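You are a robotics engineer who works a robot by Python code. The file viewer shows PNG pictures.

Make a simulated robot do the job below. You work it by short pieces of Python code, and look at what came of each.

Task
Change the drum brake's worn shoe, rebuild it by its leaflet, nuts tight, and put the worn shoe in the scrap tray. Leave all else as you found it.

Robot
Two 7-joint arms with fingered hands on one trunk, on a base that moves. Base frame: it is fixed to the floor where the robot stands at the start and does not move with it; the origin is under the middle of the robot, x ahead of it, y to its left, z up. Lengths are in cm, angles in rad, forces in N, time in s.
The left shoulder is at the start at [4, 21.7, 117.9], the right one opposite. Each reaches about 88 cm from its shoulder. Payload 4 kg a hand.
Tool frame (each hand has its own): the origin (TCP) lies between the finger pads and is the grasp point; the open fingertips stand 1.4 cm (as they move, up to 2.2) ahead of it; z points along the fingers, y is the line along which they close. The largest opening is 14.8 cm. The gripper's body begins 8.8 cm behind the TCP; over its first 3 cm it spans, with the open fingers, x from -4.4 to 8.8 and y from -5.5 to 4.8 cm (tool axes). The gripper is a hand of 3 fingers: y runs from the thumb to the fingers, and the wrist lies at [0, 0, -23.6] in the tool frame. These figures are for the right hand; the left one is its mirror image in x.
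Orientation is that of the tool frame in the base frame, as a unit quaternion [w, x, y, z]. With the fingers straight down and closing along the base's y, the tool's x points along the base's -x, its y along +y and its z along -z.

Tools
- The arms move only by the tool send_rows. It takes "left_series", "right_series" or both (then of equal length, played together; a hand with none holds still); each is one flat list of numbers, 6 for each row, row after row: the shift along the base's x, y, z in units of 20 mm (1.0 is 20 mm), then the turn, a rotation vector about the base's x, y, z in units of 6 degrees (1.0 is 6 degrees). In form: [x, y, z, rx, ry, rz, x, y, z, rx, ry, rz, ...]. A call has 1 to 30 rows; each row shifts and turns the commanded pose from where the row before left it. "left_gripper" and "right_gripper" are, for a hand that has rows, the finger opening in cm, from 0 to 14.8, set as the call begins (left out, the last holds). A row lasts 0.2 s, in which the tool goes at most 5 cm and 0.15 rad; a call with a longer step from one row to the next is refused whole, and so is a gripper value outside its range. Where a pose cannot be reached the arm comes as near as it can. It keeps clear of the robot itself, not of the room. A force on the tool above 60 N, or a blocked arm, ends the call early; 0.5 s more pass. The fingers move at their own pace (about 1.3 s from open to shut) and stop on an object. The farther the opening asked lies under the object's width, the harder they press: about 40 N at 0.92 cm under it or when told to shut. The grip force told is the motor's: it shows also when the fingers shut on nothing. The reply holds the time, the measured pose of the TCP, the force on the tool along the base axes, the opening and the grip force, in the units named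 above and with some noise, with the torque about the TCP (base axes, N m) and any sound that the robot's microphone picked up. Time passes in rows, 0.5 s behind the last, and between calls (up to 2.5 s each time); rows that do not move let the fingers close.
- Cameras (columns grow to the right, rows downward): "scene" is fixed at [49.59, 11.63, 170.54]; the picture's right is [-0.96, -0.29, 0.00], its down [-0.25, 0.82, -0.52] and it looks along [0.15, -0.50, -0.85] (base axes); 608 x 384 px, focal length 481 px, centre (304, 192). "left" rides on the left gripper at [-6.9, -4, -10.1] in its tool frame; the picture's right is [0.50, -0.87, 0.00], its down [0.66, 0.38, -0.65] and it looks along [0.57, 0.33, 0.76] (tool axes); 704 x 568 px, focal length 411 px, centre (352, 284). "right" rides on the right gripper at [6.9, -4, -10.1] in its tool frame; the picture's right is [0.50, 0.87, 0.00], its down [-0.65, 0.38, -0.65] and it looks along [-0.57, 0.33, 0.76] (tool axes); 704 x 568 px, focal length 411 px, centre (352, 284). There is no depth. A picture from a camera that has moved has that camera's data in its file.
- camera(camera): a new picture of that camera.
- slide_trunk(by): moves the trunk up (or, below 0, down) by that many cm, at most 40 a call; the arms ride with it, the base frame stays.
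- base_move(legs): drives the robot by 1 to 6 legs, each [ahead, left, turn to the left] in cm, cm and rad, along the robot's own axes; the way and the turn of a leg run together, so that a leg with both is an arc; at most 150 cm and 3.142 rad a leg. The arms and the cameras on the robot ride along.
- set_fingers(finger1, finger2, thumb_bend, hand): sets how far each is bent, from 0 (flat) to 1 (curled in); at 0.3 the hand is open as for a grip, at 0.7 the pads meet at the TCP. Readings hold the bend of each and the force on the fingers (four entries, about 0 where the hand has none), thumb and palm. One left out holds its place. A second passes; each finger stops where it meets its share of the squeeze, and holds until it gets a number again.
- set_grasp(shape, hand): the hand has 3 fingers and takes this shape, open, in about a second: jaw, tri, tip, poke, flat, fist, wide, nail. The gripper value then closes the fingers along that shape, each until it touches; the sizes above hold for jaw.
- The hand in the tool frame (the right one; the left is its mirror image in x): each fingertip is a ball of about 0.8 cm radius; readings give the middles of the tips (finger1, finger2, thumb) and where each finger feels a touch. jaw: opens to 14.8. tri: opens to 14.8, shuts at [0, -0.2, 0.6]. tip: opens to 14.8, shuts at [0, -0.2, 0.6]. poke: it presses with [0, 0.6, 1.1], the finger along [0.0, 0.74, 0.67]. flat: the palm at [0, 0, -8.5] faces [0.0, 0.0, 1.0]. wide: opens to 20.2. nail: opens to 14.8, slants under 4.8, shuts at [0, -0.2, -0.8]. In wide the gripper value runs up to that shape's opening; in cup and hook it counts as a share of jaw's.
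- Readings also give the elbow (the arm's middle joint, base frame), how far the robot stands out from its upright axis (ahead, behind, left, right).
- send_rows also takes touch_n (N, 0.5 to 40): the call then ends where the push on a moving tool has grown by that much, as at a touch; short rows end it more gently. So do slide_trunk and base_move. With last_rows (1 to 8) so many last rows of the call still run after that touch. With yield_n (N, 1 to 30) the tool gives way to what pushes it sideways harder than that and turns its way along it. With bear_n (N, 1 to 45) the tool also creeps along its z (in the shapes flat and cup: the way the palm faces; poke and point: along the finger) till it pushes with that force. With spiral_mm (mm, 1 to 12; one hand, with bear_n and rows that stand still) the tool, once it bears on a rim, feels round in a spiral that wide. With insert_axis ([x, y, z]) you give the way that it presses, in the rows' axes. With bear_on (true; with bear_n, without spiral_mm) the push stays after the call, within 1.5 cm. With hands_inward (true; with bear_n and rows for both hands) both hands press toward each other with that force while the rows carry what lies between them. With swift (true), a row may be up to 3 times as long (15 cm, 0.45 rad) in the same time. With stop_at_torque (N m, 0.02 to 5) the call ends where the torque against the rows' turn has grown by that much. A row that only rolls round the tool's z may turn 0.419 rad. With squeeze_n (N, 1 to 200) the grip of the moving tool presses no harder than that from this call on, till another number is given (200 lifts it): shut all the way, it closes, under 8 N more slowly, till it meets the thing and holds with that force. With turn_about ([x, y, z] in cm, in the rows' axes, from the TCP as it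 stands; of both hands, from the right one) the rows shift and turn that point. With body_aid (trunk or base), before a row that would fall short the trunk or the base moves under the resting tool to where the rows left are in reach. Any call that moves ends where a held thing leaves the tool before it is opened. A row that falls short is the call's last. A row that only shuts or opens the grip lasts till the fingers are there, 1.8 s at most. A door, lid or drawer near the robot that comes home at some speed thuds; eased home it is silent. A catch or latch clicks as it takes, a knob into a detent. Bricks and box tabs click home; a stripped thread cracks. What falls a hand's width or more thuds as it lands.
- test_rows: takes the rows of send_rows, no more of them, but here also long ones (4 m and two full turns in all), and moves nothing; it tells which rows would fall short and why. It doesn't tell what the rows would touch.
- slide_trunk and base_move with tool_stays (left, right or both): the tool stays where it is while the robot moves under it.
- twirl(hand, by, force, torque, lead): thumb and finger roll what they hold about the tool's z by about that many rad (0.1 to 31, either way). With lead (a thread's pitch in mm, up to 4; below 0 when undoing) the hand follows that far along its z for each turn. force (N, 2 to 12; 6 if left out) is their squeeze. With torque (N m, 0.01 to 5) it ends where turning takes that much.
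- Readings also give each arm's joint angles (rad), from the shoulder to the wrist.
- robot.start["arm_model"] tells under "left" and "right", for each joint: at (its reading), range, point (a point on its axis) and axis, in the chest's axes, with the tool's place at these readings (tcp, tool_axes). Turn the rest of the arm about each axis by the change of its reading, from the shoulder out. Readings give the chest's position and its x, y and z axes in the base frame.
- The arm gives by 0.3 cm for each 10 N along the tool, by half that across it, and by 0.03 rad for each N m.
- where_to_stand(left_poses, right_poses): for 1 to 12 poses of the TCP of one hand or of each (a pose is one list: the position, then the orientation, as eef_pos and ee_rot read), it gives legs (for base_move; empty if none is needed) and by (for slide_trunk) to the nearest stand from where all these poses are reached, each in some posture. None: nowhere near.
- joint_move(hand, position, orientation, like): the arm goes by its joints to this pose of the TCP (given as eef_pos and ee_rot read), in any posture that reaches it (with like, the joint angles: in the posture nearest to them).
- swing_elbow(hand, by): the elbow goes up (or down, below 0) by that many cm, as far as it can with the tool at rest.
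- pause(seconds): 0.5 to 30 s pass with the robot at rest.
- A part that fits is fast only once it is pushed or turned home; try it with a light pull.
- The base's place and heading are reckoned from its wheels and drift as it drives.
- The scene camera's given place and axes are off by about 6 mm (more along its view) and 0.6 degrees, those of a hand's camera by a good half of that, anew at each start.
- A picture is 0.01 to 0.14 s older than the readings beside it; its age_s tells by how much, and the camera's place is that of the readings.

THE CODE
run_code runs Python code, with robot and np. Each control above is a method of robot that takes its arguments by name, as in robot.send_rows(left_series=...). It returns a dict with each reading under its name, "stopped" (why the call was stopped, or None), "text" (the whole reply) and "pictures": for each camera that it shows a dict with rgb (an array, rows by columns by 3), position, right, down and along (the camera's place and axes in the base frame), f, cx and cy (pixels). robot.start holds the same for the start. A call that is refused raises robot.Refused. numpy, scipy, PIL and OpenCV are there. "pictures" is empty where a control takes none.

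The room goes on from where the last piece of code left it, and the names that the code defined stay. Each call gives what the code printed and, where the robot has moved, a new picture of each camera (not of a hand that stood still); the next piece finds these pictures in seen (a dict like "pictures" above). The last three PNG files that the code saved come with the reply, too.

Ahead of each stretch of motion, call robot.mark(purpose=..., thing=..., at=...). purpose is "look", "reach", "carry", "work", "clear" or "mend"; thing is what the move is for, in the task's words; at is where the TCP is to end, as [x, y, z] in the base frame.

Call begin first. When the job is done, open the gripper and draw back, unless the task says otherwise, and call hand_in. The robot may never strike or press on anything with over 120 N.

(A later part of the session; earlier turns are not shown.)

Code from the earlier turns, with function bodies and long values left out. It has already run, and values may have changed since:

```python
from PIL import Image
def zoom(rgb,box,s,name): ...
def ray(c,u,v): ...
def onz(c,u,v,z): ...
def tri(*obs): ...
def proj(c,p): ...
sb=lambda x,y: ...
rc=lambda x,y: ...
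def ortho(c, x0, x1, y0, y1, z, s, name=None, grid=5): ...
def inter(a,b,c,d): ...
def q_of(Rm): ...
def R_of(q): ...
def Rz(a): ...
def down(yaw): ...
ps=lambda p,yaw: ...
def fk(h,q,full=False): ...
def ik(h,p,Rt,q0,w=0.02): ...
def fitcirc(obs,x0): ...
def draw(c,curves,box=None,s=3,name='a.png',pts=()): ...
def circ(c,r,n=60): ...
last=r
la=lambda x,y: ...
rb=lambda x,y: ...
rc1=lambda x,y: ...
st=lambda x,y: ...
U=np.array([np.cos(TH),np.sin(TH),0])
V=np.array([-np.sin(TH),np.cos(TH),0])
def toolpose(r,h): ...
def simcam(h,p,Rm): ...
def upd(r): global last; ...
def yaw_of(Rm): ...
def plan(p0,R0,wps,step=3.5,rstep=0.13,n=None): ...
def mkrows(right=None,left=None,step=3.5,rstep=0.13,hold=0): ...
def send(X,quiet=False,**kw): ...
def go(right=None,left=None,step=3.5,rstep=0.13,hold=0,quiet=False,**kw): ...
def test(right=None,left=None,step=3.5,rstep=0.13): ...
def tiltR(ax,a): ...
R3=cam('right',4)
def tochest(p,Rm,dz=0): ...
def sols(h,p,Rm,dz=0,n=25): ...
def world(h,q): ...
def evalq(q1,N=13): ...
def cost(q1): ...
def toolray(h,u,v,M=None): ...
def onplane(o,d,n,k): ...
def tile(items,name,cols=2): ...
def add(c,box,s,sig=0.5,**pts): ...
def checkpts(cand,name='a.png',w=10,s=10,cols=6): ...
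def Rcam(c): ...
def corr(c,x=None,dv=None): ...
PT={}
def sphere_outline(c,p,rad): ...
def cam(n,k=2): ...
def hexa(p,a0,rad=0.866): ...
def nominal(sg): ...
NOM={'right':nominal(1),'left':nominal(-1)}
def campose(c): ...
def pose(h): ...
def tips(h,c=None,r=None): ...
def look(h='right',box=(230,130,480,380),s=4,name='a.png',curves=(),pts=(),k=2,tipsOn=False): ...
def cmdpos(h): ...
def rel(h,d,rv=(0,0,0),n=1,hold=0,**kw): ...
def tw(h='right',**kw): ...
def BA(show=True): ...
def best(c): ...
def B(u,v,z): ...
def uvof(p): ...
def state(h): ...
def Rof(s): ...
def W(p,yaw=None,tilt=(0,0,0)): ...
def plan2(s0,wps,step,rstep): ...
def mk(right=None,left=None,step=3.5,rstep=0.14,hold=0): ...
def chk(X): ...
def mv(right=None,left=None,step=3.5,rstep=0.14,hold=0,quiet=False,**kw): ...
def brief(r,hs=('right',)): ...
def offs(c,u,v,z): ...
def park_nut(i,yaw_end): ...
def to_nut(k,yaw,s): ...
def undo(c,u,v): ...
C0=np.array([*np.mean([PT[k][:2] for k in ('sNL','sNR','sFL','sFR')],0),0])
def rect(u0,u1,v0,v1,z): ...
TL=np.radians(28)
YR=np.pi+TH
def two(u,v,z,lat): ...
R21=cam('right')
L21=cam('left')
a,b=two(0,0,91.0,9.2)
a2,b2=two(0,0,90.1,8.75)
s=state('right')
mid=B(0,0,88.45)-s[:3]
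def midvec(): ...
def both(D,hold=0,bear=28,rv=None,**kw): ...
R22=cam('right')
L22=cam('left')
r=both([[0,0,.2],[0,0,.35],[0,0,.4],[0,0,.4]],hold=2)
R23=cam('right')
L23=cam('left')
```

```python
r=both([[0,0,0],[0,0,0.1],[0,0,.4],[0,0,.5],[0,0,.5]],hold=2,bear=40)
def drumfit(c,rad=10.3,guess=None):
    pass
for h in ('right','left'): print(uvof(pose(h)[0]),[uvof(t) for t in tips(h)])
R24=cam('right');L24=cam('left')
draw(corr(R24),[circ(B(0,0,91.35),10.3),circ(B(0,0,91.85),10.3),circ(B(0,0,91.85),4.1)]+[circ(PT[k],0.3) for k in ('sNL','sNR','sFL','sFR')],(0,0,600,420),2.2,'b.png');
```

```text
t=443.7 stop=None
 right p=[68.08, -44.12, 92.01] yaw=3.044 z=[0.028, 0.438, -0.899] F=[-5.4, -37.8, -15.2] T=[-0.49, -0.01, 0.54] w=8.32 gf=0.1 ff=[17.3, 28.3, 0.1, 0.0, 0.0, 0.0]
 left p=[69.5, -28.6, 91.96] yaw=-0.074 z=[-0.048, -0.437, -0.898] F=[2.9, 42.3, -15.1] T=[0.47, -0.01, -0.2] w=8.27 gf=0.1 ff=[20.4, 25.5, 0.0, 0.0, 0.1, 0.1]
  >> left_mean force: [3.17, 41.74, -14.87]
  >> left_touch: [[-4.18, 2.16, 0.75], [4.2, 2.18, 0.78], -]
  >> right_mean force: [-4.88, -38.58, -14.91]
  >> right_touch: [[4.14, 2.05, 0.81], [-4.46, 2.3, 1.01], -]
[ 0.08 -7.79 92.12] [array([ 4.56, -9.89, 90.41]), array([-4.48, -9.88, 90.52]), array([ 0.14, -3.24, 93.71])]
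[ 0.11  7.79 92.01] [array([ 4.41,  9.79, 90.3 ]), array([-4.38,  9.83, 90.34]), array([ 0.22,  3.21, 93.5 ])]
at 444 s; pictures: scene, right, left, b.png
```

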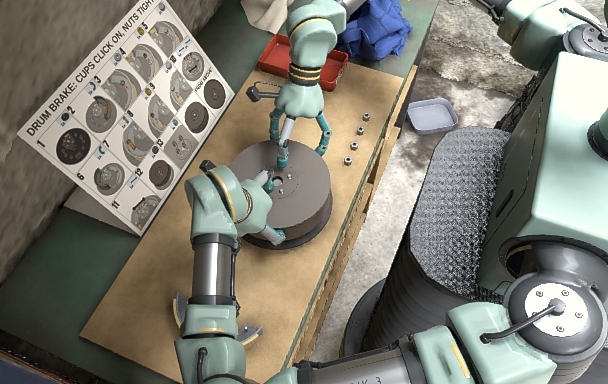

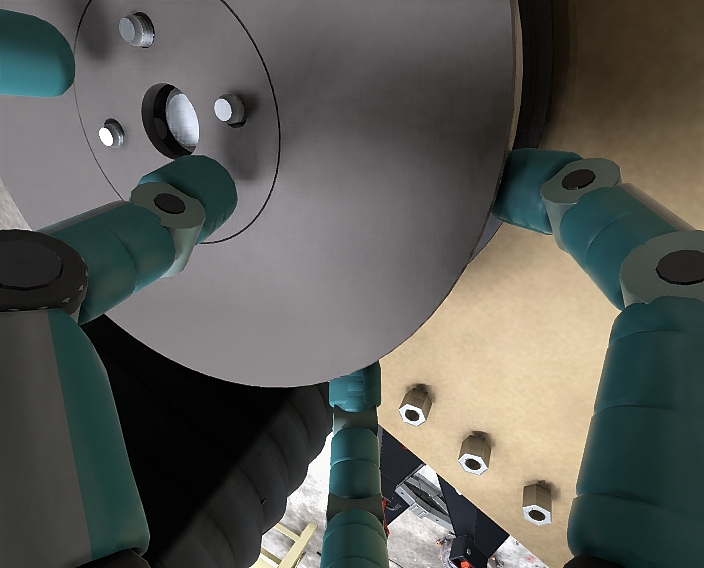

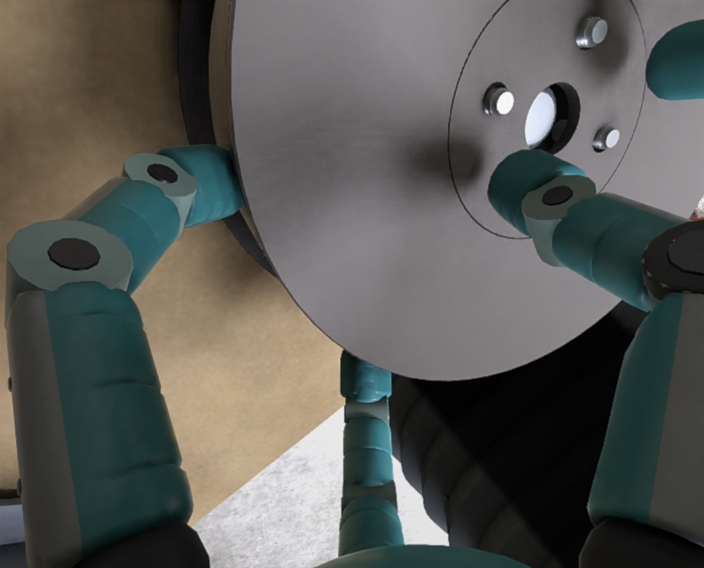

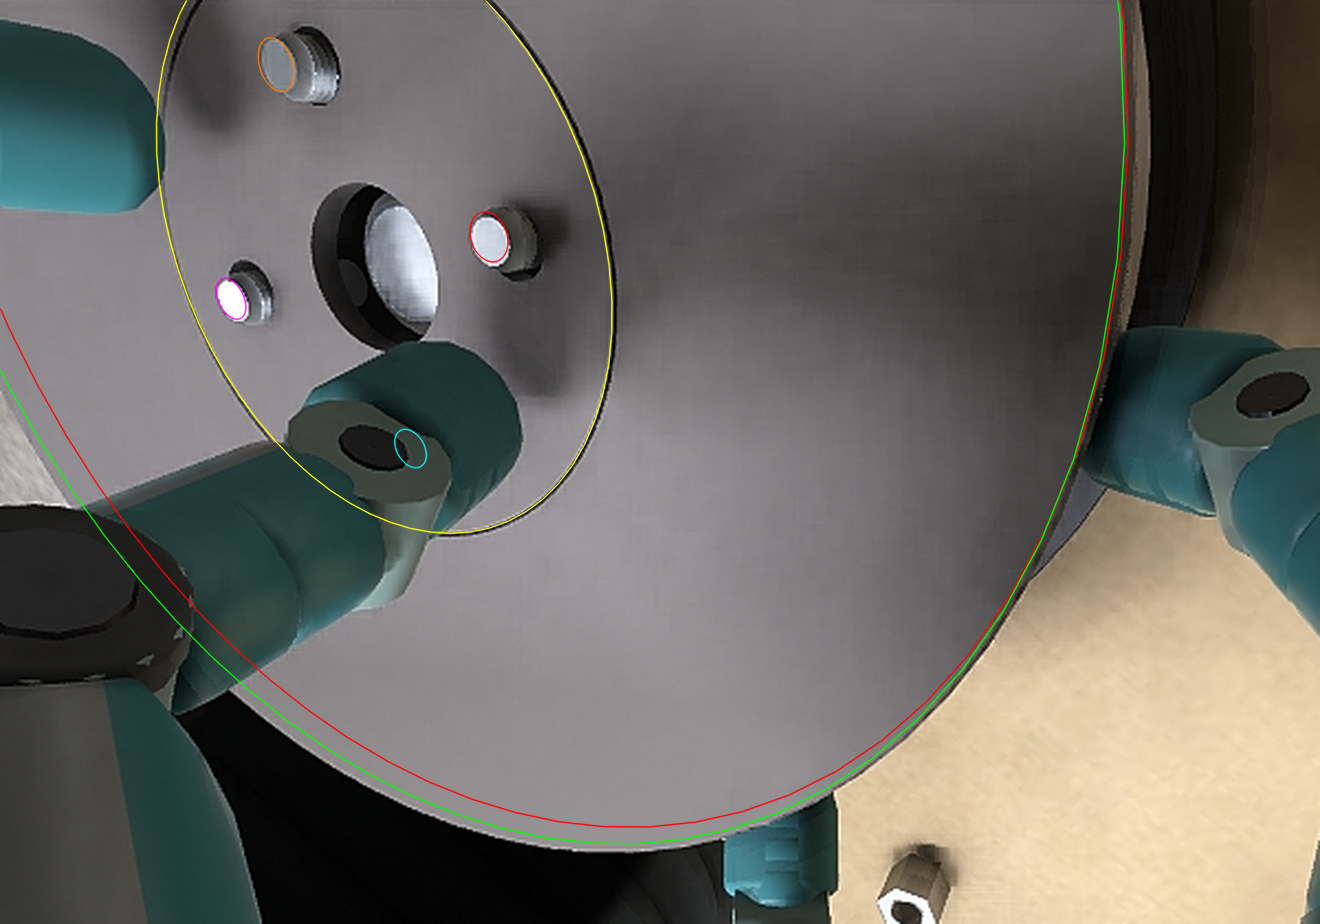

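```python
r=both([[0,0,z] for z in (.4,.6,.8,.9,1,1,1,.9,.8,.5,.3)],hold=2,bear=40)
for h in ('right','left'): print(uvof(pose(h)[0]),[uvof(t) for t in tips(h)])
R25=cam('right');L25=cam('left');S25=cam('scene')
zoom(S25['rgb'],(200,90,360,270),6,'a.png')
```

```text
t=446.7 stop=None
 right p=[68.0, -44.43, 100.38] yaw=3.039 z=[0.03, 0.441, -0.897] F=[-4.2, -39.4, -13.1] T=[-0.48, 0.1, 0.49] w=8.26 gf=0.0 ff=[20.3, 28.6, 0.0, 0.0, 0.0, 0.0]
 left p=[69.64, -28.72, 100.29] yaw=-0.083 z=[-0.05, -0.439, -0.897] F=[5.1, 40.5, -12.6] T=[0.48, -0.13, -0.35] w=8.17 gf=0.1 ff=[20.4, 26.8, 0.0, 0.0, 0.0, 0.1]
  >> left_mean force: [4.84, 40.66, -13.31]
  >> left_touch: [[-4.27, 2.08, 1.01], [4.23, 2.08, 0.85], -]
  >> right_mean force: [-5.03, -40.75, -12.86]
  >> right_touch: [[4.05, 2.14, 0.85], [-4.67, 2.15, 1.03], -]
[  0.09  -7.91 100.39] [array([ 4.18, -9.85, 98.69]), array([-4.54, -9.96, 98.78]), array([  0.17,  -3.36, 102.  ])]
[  0.14   7.8  100.41] [array([ 4.37,  9.72, 98.82]), array([-4.3 ,  9.83, 98.9 ]), array([  0.22,   3.22, 101.9 ])]
at 447 s; pictures: scene, right, left, a.png
```

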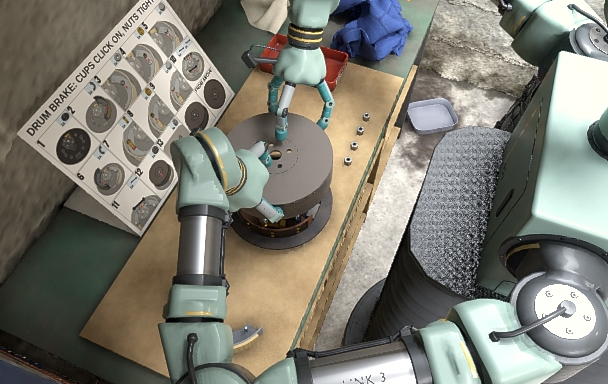

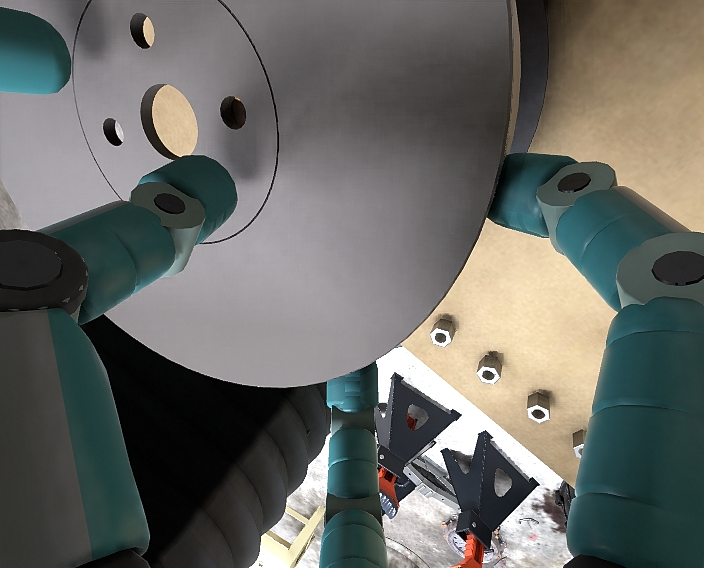

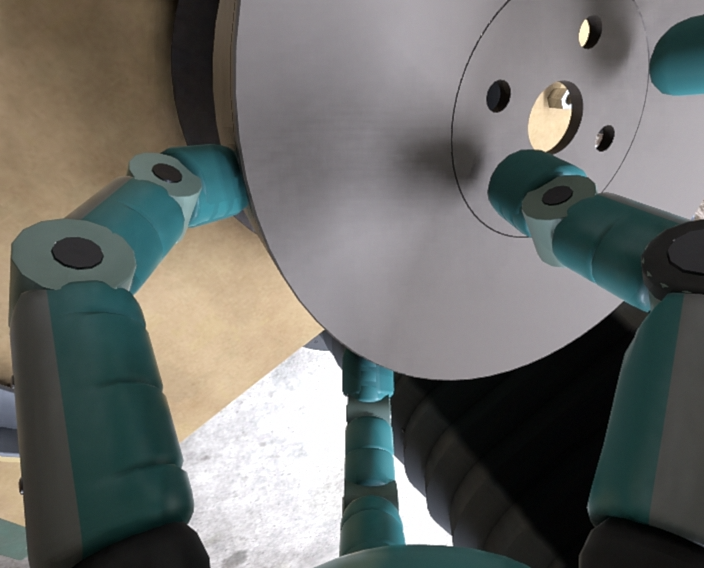

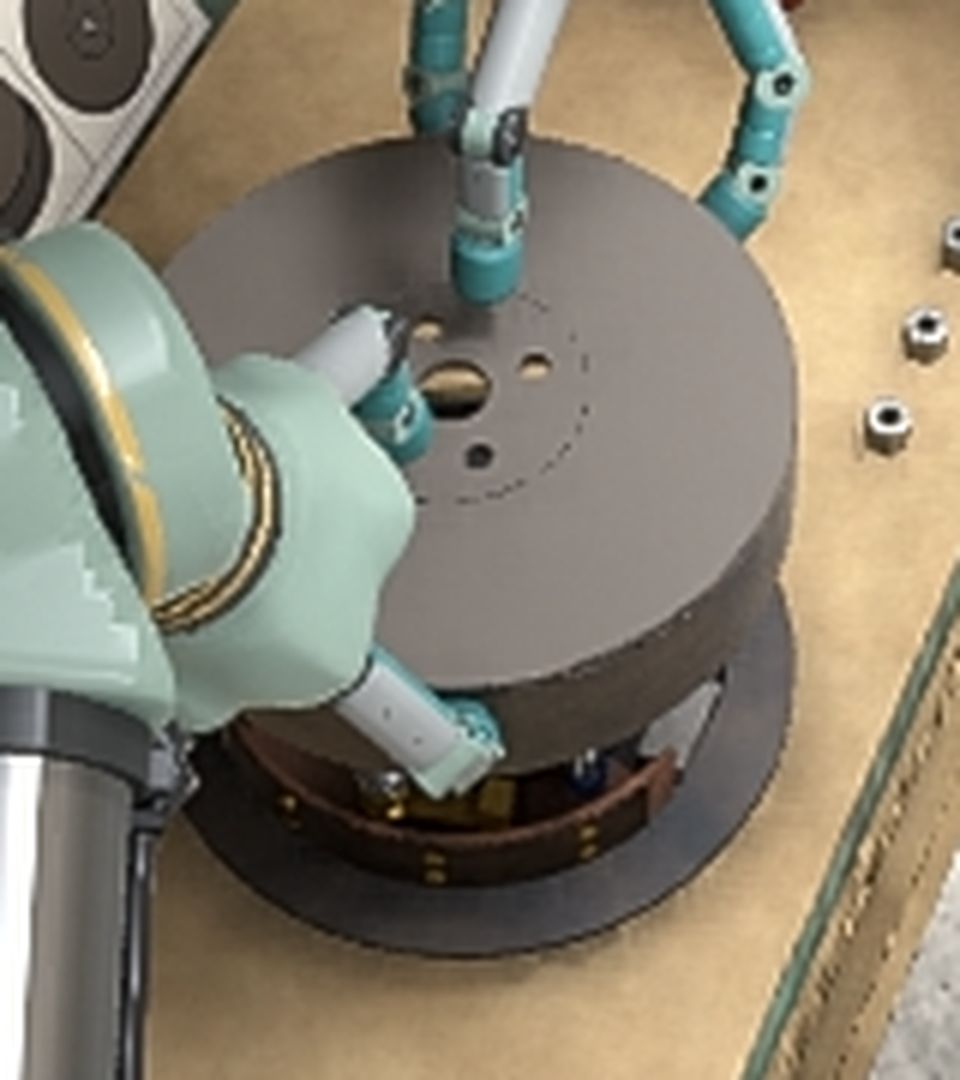

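```python
def prof(n):
    w=np.ones(n)
    if n>=4: w[0]=w[-1]=0.5
    if n>=8: w[0]=w[-1]=0.3;w[1]=w[-2]=0.65
    return w/w.sum()
d=U*10.7+V*-21.15
D=np.outer(prof(12),d)
print(chk({'right':np.c_[D/2,0*D],'left':np.c_[D/2,0*D]}))
r=both(D,hold=1,bear=40)
for h in ('right','left'): print(uvof(pose(h)[0]),[uvof(t) for t in tips(h)])
R26=cam('right');L26=cam('left');S26=cam('scene')
draw(corr(L26),[circ(B(10.8,-21.2,100.2),10.3),circ(B(0,0,84.3),11.3)],None,1.6,'a.png');
```

```text
every row is in reach
left fingertips at the last pose, as now bent (base frame): [[82.4, -50.7, 99.5], [73.7, -49.8, 99.4], [77.5, -56.6, 102.8]]
right fingertips at the last pose, as now bent (base frame): [[80.8, -67.4, 99.5], [72.1, -66.6, 99.4], [77.3, -60.6, 102.9]]
t=449.4 stop=stopped in row 12 (right hand): the force on the tool passed its limit at 89 N (the readings are from after the stop); the commanded pose is now the measured one
 right p=[75.44, -61.86, 101.11] yaw=3.079 z=[0.189, 0.396, -0.898] F=[-4.2, -2.2, -0.4] T=[0.35, -0.64, -0.29] w=7.94 gf=0.1 ff=[0.0, 0.0, 0.1, 0.1, 0.0, 0.0]
 left p=[76.63, -48.17, 101.1] yaw=-0.090 z=[-0.045, -0.468, -0.883] F=[-0.4, 0.6, 0.7] T=[-0.06, -0.05, 0.05] w=8.0 gf=0.0 ff=[0.1, 0.0, 0.0, 0.0, 0.0, 0.0]
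  >> the right wrist leant on something, up to 38 N
  >> hardest press of base, trunk or arm so far: 32 N
  >> stops so far: 1, the hardest at 89 N
[  9.09 -24.7  100.99] [array([ 13.38, -26.77, 100.1 ]), array([  5.16, -26.46,  98.84]), array([  9.09, -20.11, 102.49])]
[  9.05 -10.95 101.1 ] [array([13.29, -9.13, 99.41]), array([ 5.01, -9.1 , 99.44]), array([  9.09, -15.48, 102.74])]
at 449 s; hardest force stop 89 N; hardest press of base, trunk or arm so far: 32 N; pictures: scene, right, left, a.png
```

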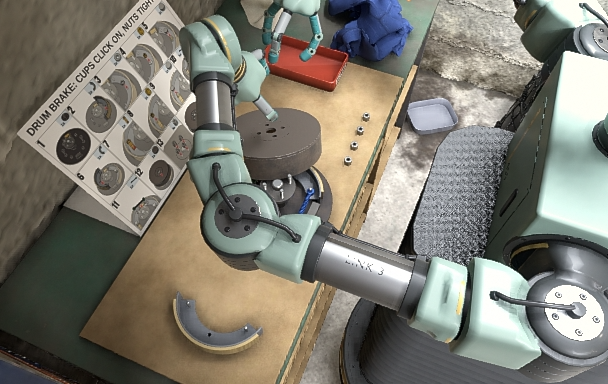

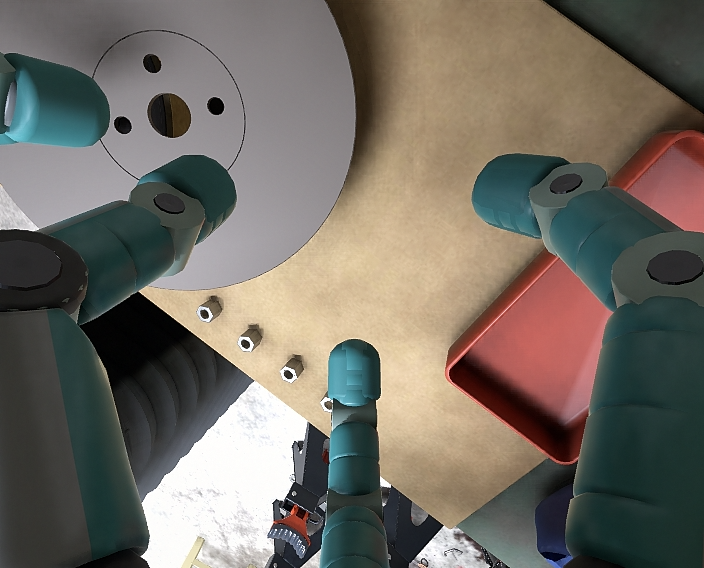

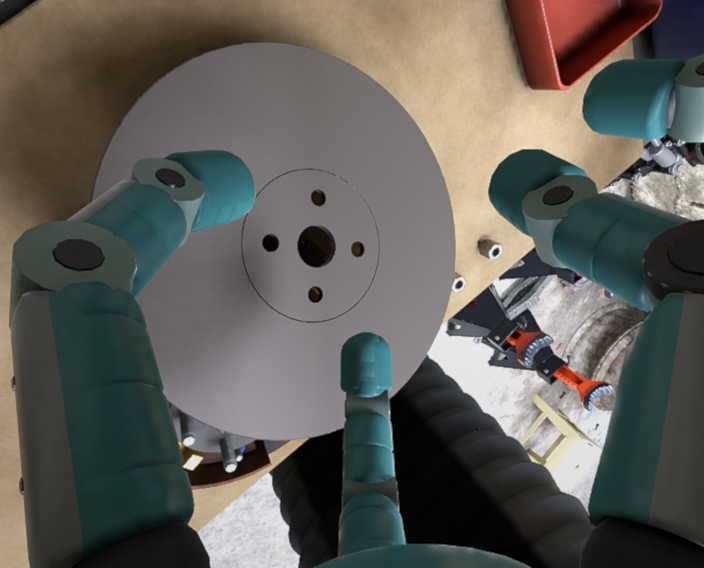

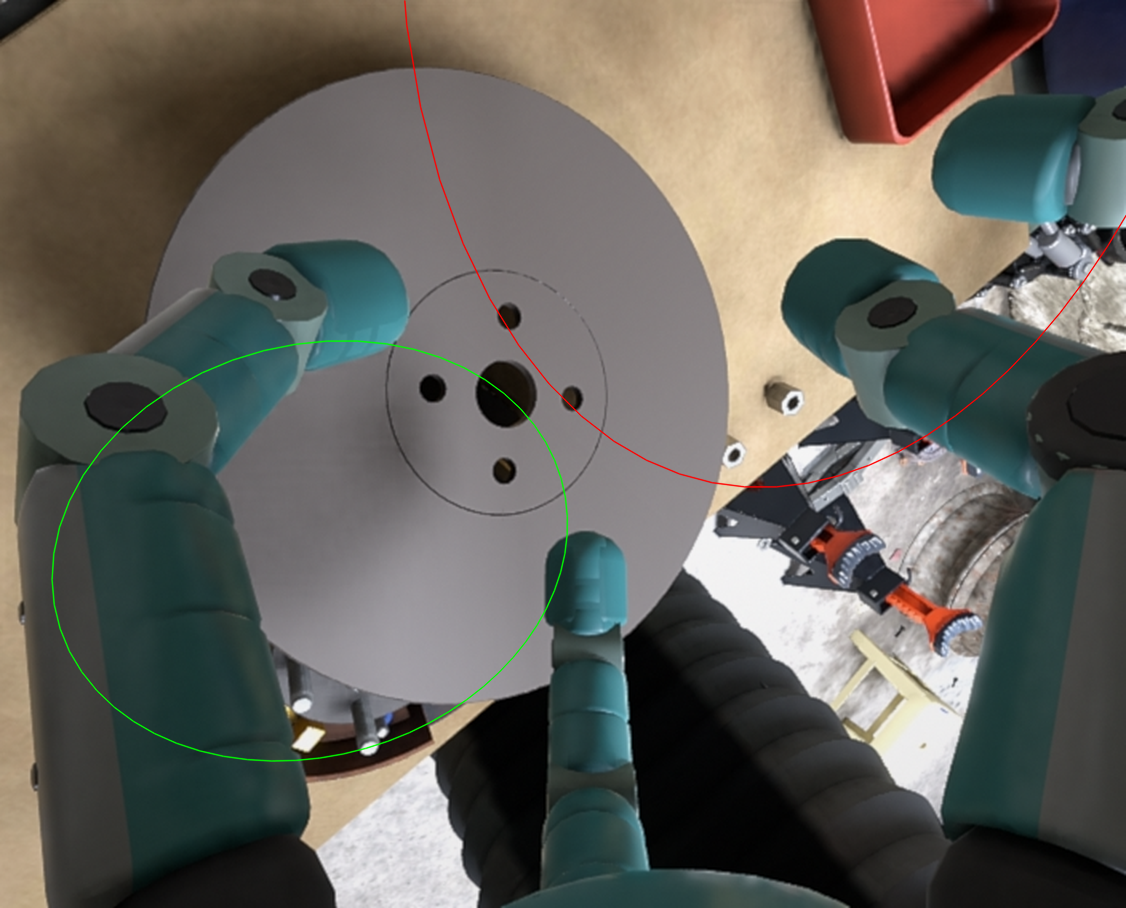

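```python
print(last['text'])
for z in (105,110,116,122,130): print(z,[onz(corr(S26),u,0,z) for u in (200,260,300,340)])
q=last['right_joint angles'];print(np.array(world('right',q)[2]))
zoom(S26['rgb'],(190,0,400,250),5,'a.png')
im=np.asarray(R3['rgb'])/255.;Image.fromarray((np.rot90(im,2)**0.55*255).astype(np.uint8)).resize((1408,1136),Image.LANCZOS).save('b.png')
```

```text
time_s: 449.4
left_eef_pos: [76.63, -48.17, 101.1]
left_ee_rot: [-0.012, 0.044, 0.969, -0.242]
left_force: [-0.4, 0.6, 0.7]
left_wrist_torque: [-0.06, -0.05, 0.05]
left_grip_width: 8.0
left_gripper_force: 0.0
left_shape: jaw
left_bend: [0.49, 0.49, 0.48]
left_finger forces: [0.1, 0.0, 0.0, 0.0, 0.0, 0.0]
left_fingertips: [[-4.24, 2.4, 0.64], [4.04, 2.42, 0.6], [-0.04, -4.77, 0.68]]
left_joint angles: [1.546, 0.12, -1.377, 1.201, -1.888, 1.56, -0.97]
left_elbow: [63.91, -13.09, 117.79]
right_eef_pos: [75.44, -61.86, 101.11]
right_ee_rot: [-0.208, 0.973, -0.048, 0.087]
right_force: [-4.2, -2.2, -0.4]
right_wrist_torque: [0.35, -0.64, -0.29]
right_grip_width: 7.94
right_gripper_force: 0.1
right_shape: tip
right_bend: [0.49, 0.49, 0.48]
right_finger forces: [0.0, 0.0, 0.1, 0.1, 0.0, 0.0]
right_fingertips: [[4.19, 2.37, 0.6], [-4.13, 2.39, 0.6], [0.05, -4.79, 0.56]]
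right_joint angles: [1.759, 0.892, -1.73, 1.539, -1.59, 1.403, -1.382]
right_elbow: [45.34, -82.95, 122.33]
left joints allow a turn about the tool's z of: [1.92, -4.363]
right joints allow a turn about the tool's z of: [4.363, -1.396]
the right wrist leant on something, up to 38 N
trunk travel left (down, up): [-35.1, 15.5]
robot x, y, heading: [21.12, -32.2, -0.094]
stands out: [66.2, 27.6, 30.4, 55.4]
chest position: [21.48, -32.25, 118.04]
chest axes: [[0.9954, -0.0961, -0.003], [0.0961, 0.9954, 0.0003], [0.003, -0.0006, 1.0]]
hardest press of base, trunk or arm so far: 32 N
stops so far: 1, the hardest at 89 N
stopped in row 12 (right hand): the force on the tool passed its limit at 89 N (the readings are from after the stop); the commanded pose is now the measured one
105 [array([ 95.09, -67.11, 105.  ]), array([ 82.95, -70.69, 105.  ]), array([ 74.85, -73.07, 105.  ]), array([ 66.75, -75.46, 105.  ])]
110 [array([ 91.6 , -61.17, 110.  ]), array([ 80.38, -64.47, 110.  ]), array([ 72.9 , -66.67, 110.  ]), array([ 65.42, -68.87, 110.  ])]
116 [array([ 87.41, -54.03, 116.  ]), array([ 77.31, -57.01, 116.  ]), array([ 70.57, -58.99, 116.  ]), array([ 63.84, -60.97, 116.  ])]
122 [array([ 83.22, -46.89, 122.  ]), array([ 74.24, -49.54, 122.  ]), array([ 68.24, -51.31, 122.  ]), array([ 62.25, -53.07, 122.  ])]
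130 [array([ 77.64, -37.38, 130.  ]), array([ 70.14, -39.59, 130.  ]), array([ 65.13, -41.06, 130.  ]), array([ 60.13, -42.54, 130.  ])]
[[ 23.62 -46.97 118.15]
 [ 22.94 -53.96 118.15]
 [ 28.84 -63.1  119.45]
 [ 45.15 -82.79 122.46]
 [ 54.31 -80.77 122.74]
 [ 70.51 -71.04 122.59]
 [ 71.56 -68.87 117.65]]
at 449 s; hardest press of base, trunk or arm so far: 32 N; pictures: a.png, b.png
```

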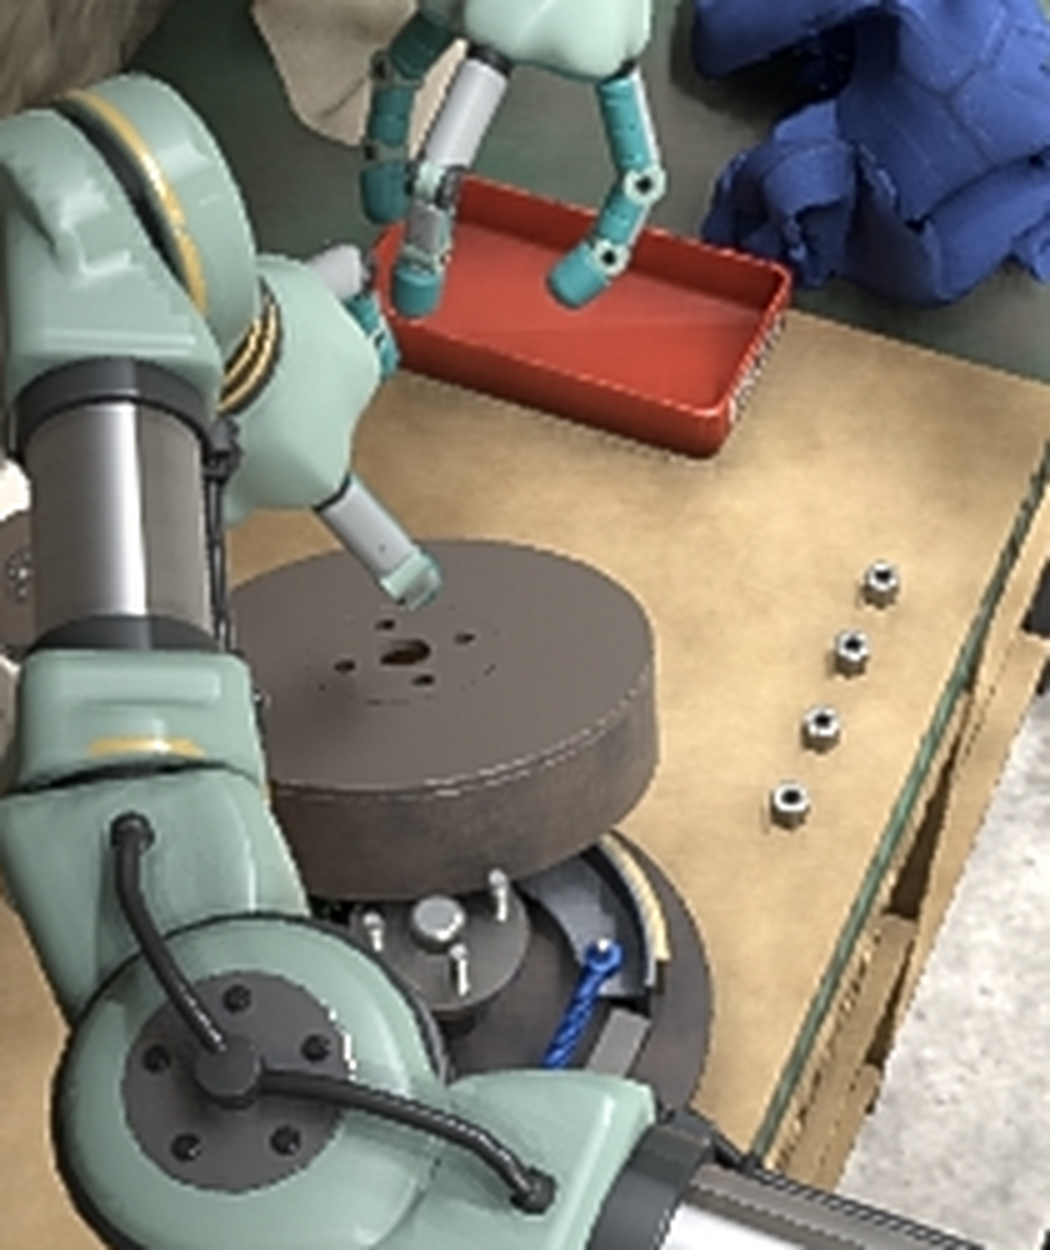

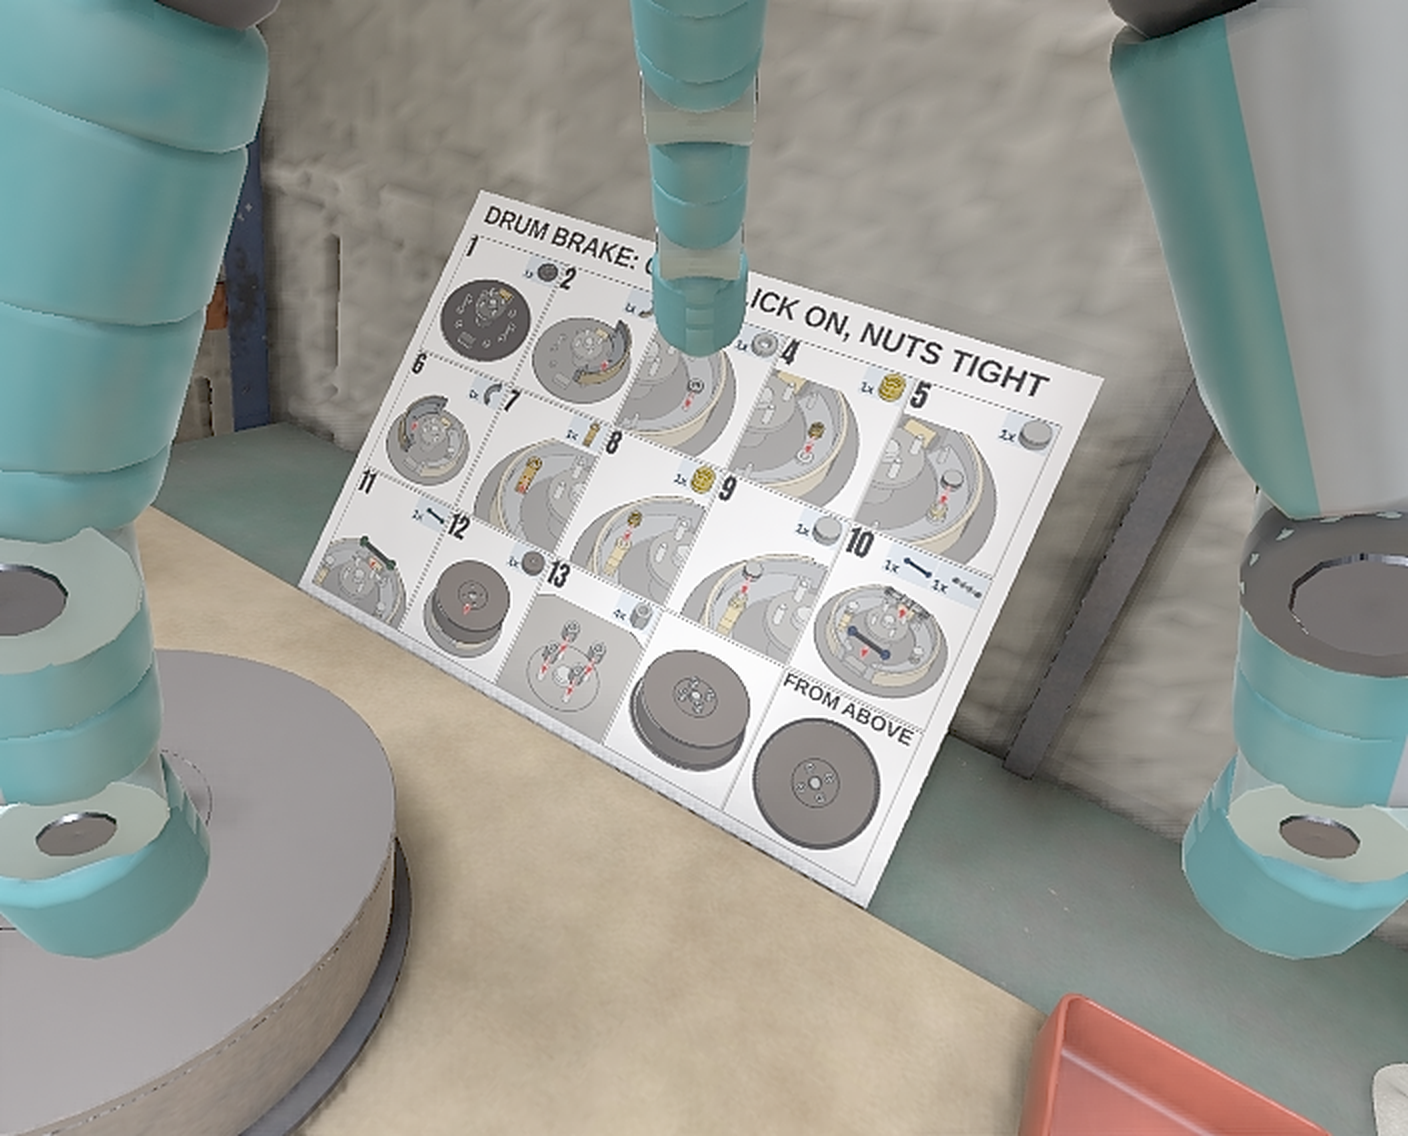

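```python
def simview(h,w):
    t,Rc=NOM[h];Rm=Rof(w);Wc=Rm@Rc
    return dict(position=w[:3]+Rm@t,right=Wc[:,0],down=Wc[:,1],along=Wc[:,2],f=411.3,cx=352.,cy=284.)
print(state('left'),state('right'))
for yaw in (1.9,2.2,2.5):
  for a in (0.75,0.9):
    w=W(B(3,0,106),yaw,-U*a-V*0.15);c=simview('left',w)
    print(yaw,a,uvof(c['position']),proj(c,[B(12,-33,118),B(12,-50,118),B(38,-33,118),B(12,-33,130),B(8,-13,92)]).round().tolist())
wl=[W(B(5,-3,104),0.5,-U*.6),W(B(3,0,106),2.3,-U*.85-V*.15)];wr=[W(B(4,-24.7,101.2),YR,U*TL-V*0.1),W(B(-1,-26,101.5),YR,U*TL)]
print(chk(mk(wr,wl)))
```

```text
[ 76.45 -47.81 101.11  -0.09  -0.49   0.05   0.  ] [ 75.22 -61.47 100.92   3.04   0.41  -0.2    0.  ]
1.9 0.75 [  2.84  12.72 108.03] [[463.0, 404.0], [434.0, 383.0], [698.0, 354.0], [489.0, 519.0], [387.0, 77.0]]
1.9 0.9 [  2.97  12.88 106.11] [[452.0, 355.0], [425.0, 332.0], [680.0, 308.0], [473.0, 458.0], [384.0, 27.0]]
2.2 0.75 [  0.48  12.5  107.79] [[373.0, 415.0], [345.0, 390.0], [577.0, 406.0], [373.0, 528.0], [387.0, 88.0]]
2.2 0.9 [  0.61  12.65 105.89] [[373.0, 367.0], [347.0, 339.0], [571.0, 363.0], [370.0, 468.0], [398.0, 41.0]]
2.5 0.75 [ -1.78  11.79 108.04] [[283.0, 411.0], [255.0, 381.0], [469.0, 433.0], [258.0, 524.0], [384.0, 99.0]]
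2.5 0.9 [ -1.65  12.01 106.24] [[294.0, 363.0], [269.0, 330.0], [473.0, 394.0], [267.0, 463.0], [407.0, 58.0]]
every row is in reach
left fingertips at the last pose, as now bent (base frame): [[67.3, -36.4, 104.2], [72.6, -40.2, 109.2], [75.4, -35.0, 103.4]]
right fingertips at the last pose, as now bent (base frame): [[69.2, -64.3, 99.7], [61.0, -63.8, 99.9], [65.6, -57.7, 103.3]]
at 449 s; hardest press of base, trunk or arm so far: 32 N; pictures: scene
```

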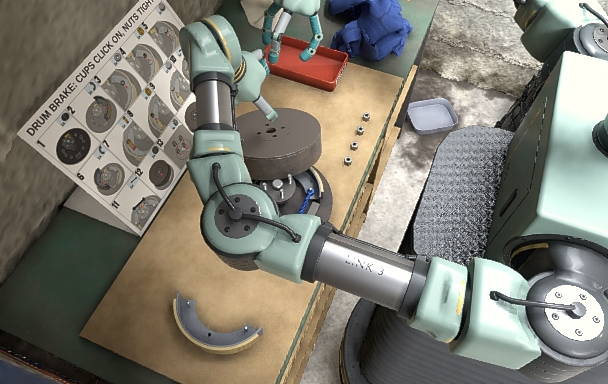

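```python
robot.mark(purpose='look',thing='obstacle that the right wrist hit',at=list(B(3,0,107)))
wl=[W(B(5.5,-4,105),0.5,-U*.6),W(B(3,0,107),2.0,-U*.95-V*.1)]
r=mv(wr,wl,left_gripper=14.8)
L27=cam('left',4);R27=cam('right');S27=cam('scene',4)
im=np.asarray(L27['rgb'])/255.;Image.fromarray((np.rot90(im,2)**0.7*255).astype(np.uint8)).resize((1408,1136),Image.LANCZOS).save('a.png')
```

```text
t=454.3 stop=None
 right p=[65.19, -62.41, 101.5] yaw=3.057 z=[0.009, 0.482, -0.876] F=[-0.8, -0.6, -0.2] T=[0.01, 0.0, 0.02] w=7.94 gf=0.0 ff=[0.0, 0.0, 0.0, 0.0, 0.0, 0.1]
 left p=[71.79, -36.58, 106.94] yaw=1.834 z=[0.007, -0.816, -0.578] F=[-0.1, 0.2, -0.4] T=[0.01, 0.02, 0.01] w=14.73 gf=0.0 ff=[0.1, 0.0, 0.1, 0.1, 0.0, 0.1]
  >> hardest press of base, trunk or arm so far: 32 N
  >> stops so far: 1, the hardest at 89 N
at 454 s; hardest press of base, trunk or arm so far: 32 N; pictures: scene, right, left, a.png
```

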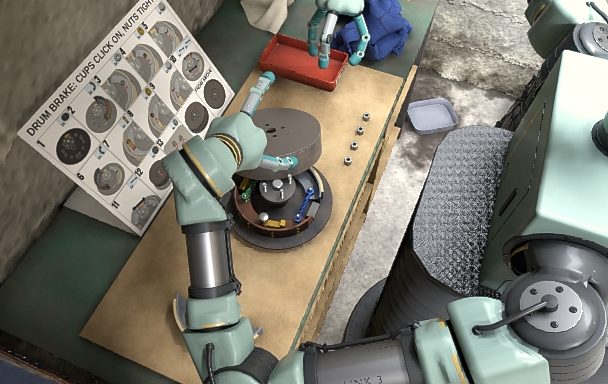

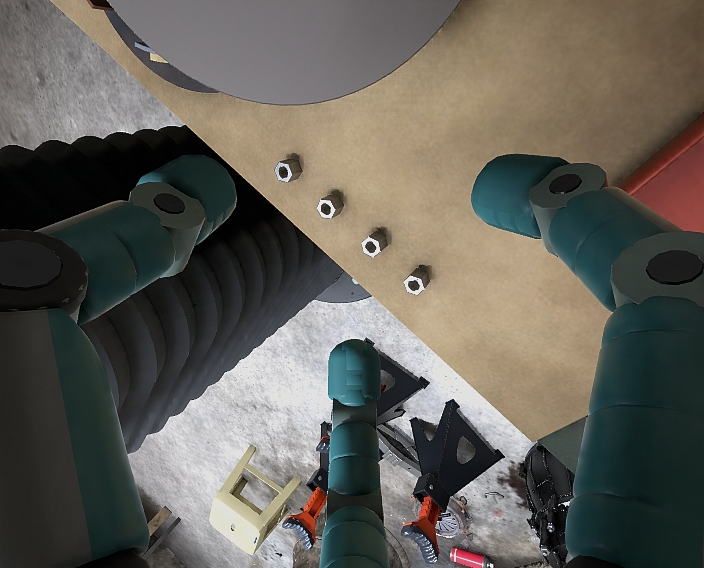

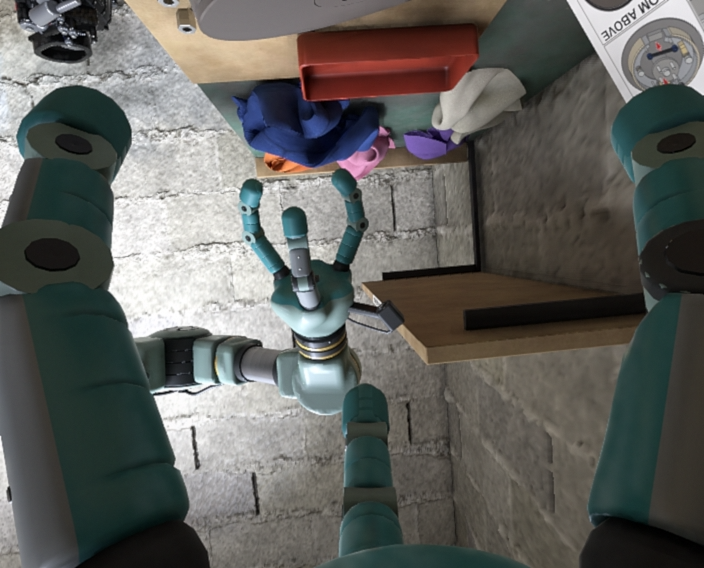

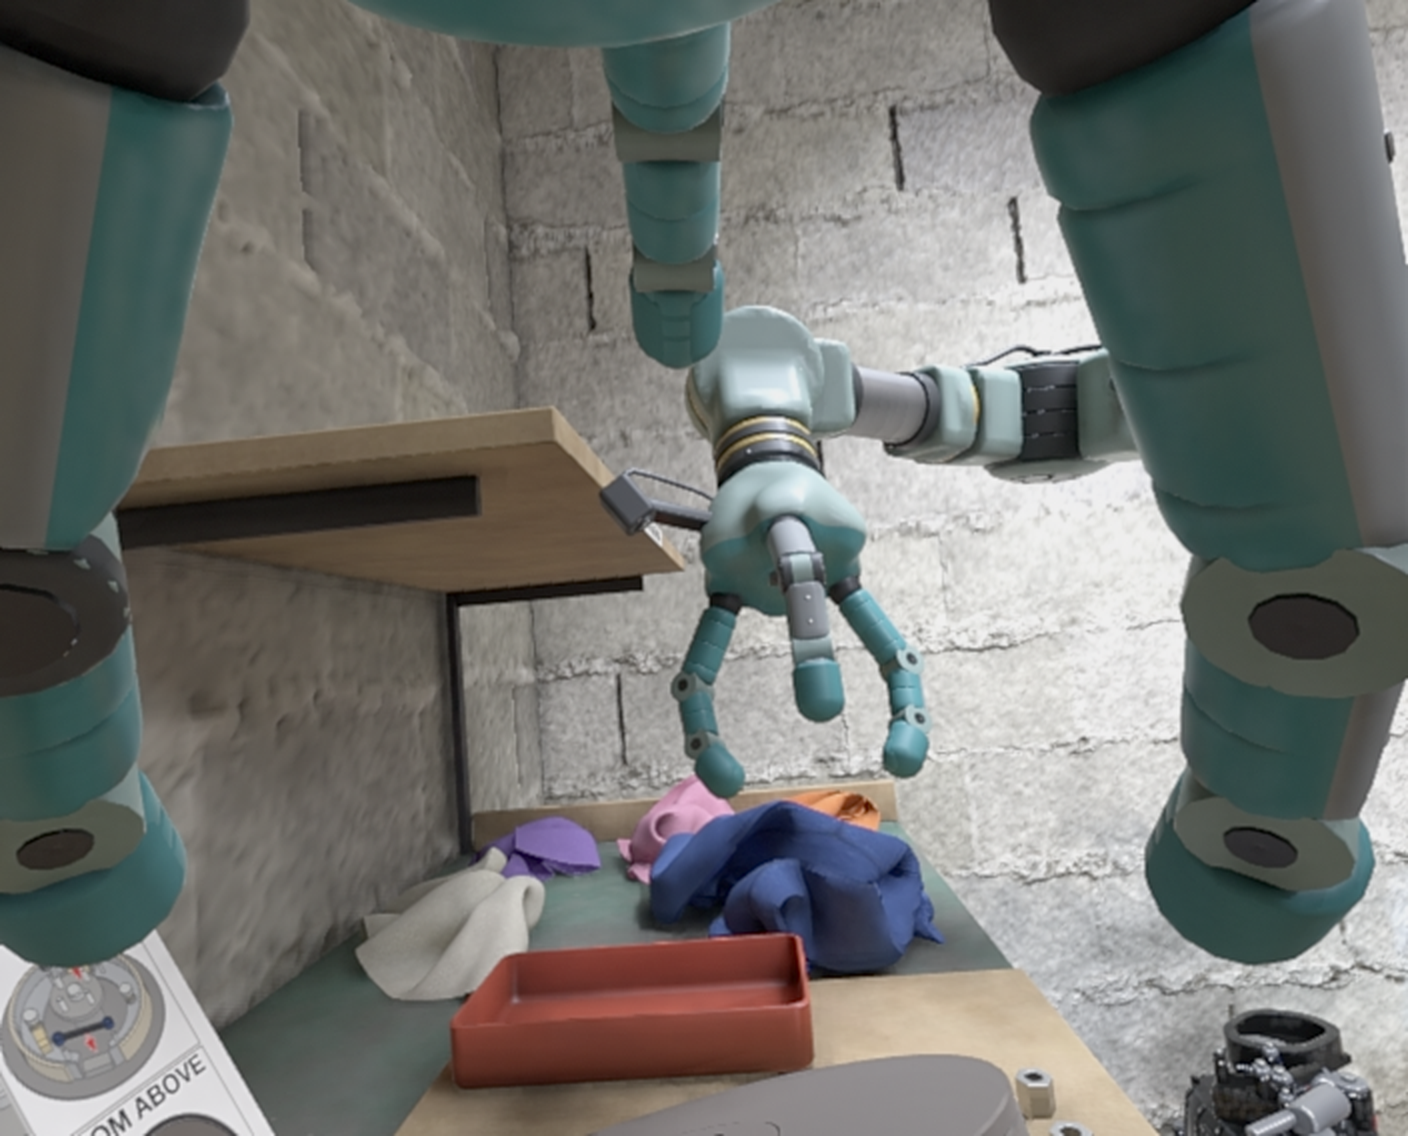

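```python
c=corr(L27)
post=onz(best(R3),195,181,82.2);print('post',uvof(post))
def onv(c,u,v,vv): return onplane(*ray(c,u,v),V,C0@V+vv)
def onu(c,u,v,uu): return onplane(*ray(c,u,v),U,C0@U+uu)
vb=uvof(post)[1]+1
print('bracket',uvof(onv(c,465,330,vb)),uvof(onv(c,465,310,vb)),uvof(onv(c,640,314,vb)))
zs=onv(c,465,330,vb)[2]
for z in (zs-1,zs,zs+1):
    a=onz(c,427,347,z);print(z,'corner',uvof(a),'far',uvof(onz(c,362,283,z)),'left edge',uvof(onz(c,630,328,z)),'top',uvof(onv(c,427,364,uvof(a)[1])))
zoom(S27['rgb'],(210,90,350,260),7,'a.png')
zoom(L26['rgb'],(220,150,400,340),5,'b.png')
zoom(R26['rgb'],(70,10,270,200),5,'c.png')
```

```text
post [ 40.27 -30.12  82.2 ]
bracket [ 14.86 -29.12 115.94] [ 14.98 -29.12 113.83] [ 33.66 -29.12 115.89]
114.9429887061094 corner [  8.87 -19.96 114.94] far [  7.44 -80.81 114.94] left edge [ 26.07 -20.21 114.94] top [  8.78 -19.96 116.36]
115.9429887061094 corner [  9.64 -23.71 115.94] far [  8.05 -91.52 115.94] left edge [ 28.82 -23.99 115.94] top [  9.54 -23.71 117.52]
116.9429887061094 corner [ 10.41 -27.46 116.94] far [   8.66 -102.24  116.94] left edge [ 31.56 -27.77 116.94] top [ 10.3  -27.46 118.68]
at 454 s; hardest press of base, trunk or arm so far: 32 N; pictures: a.png, b.png, c.png
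```

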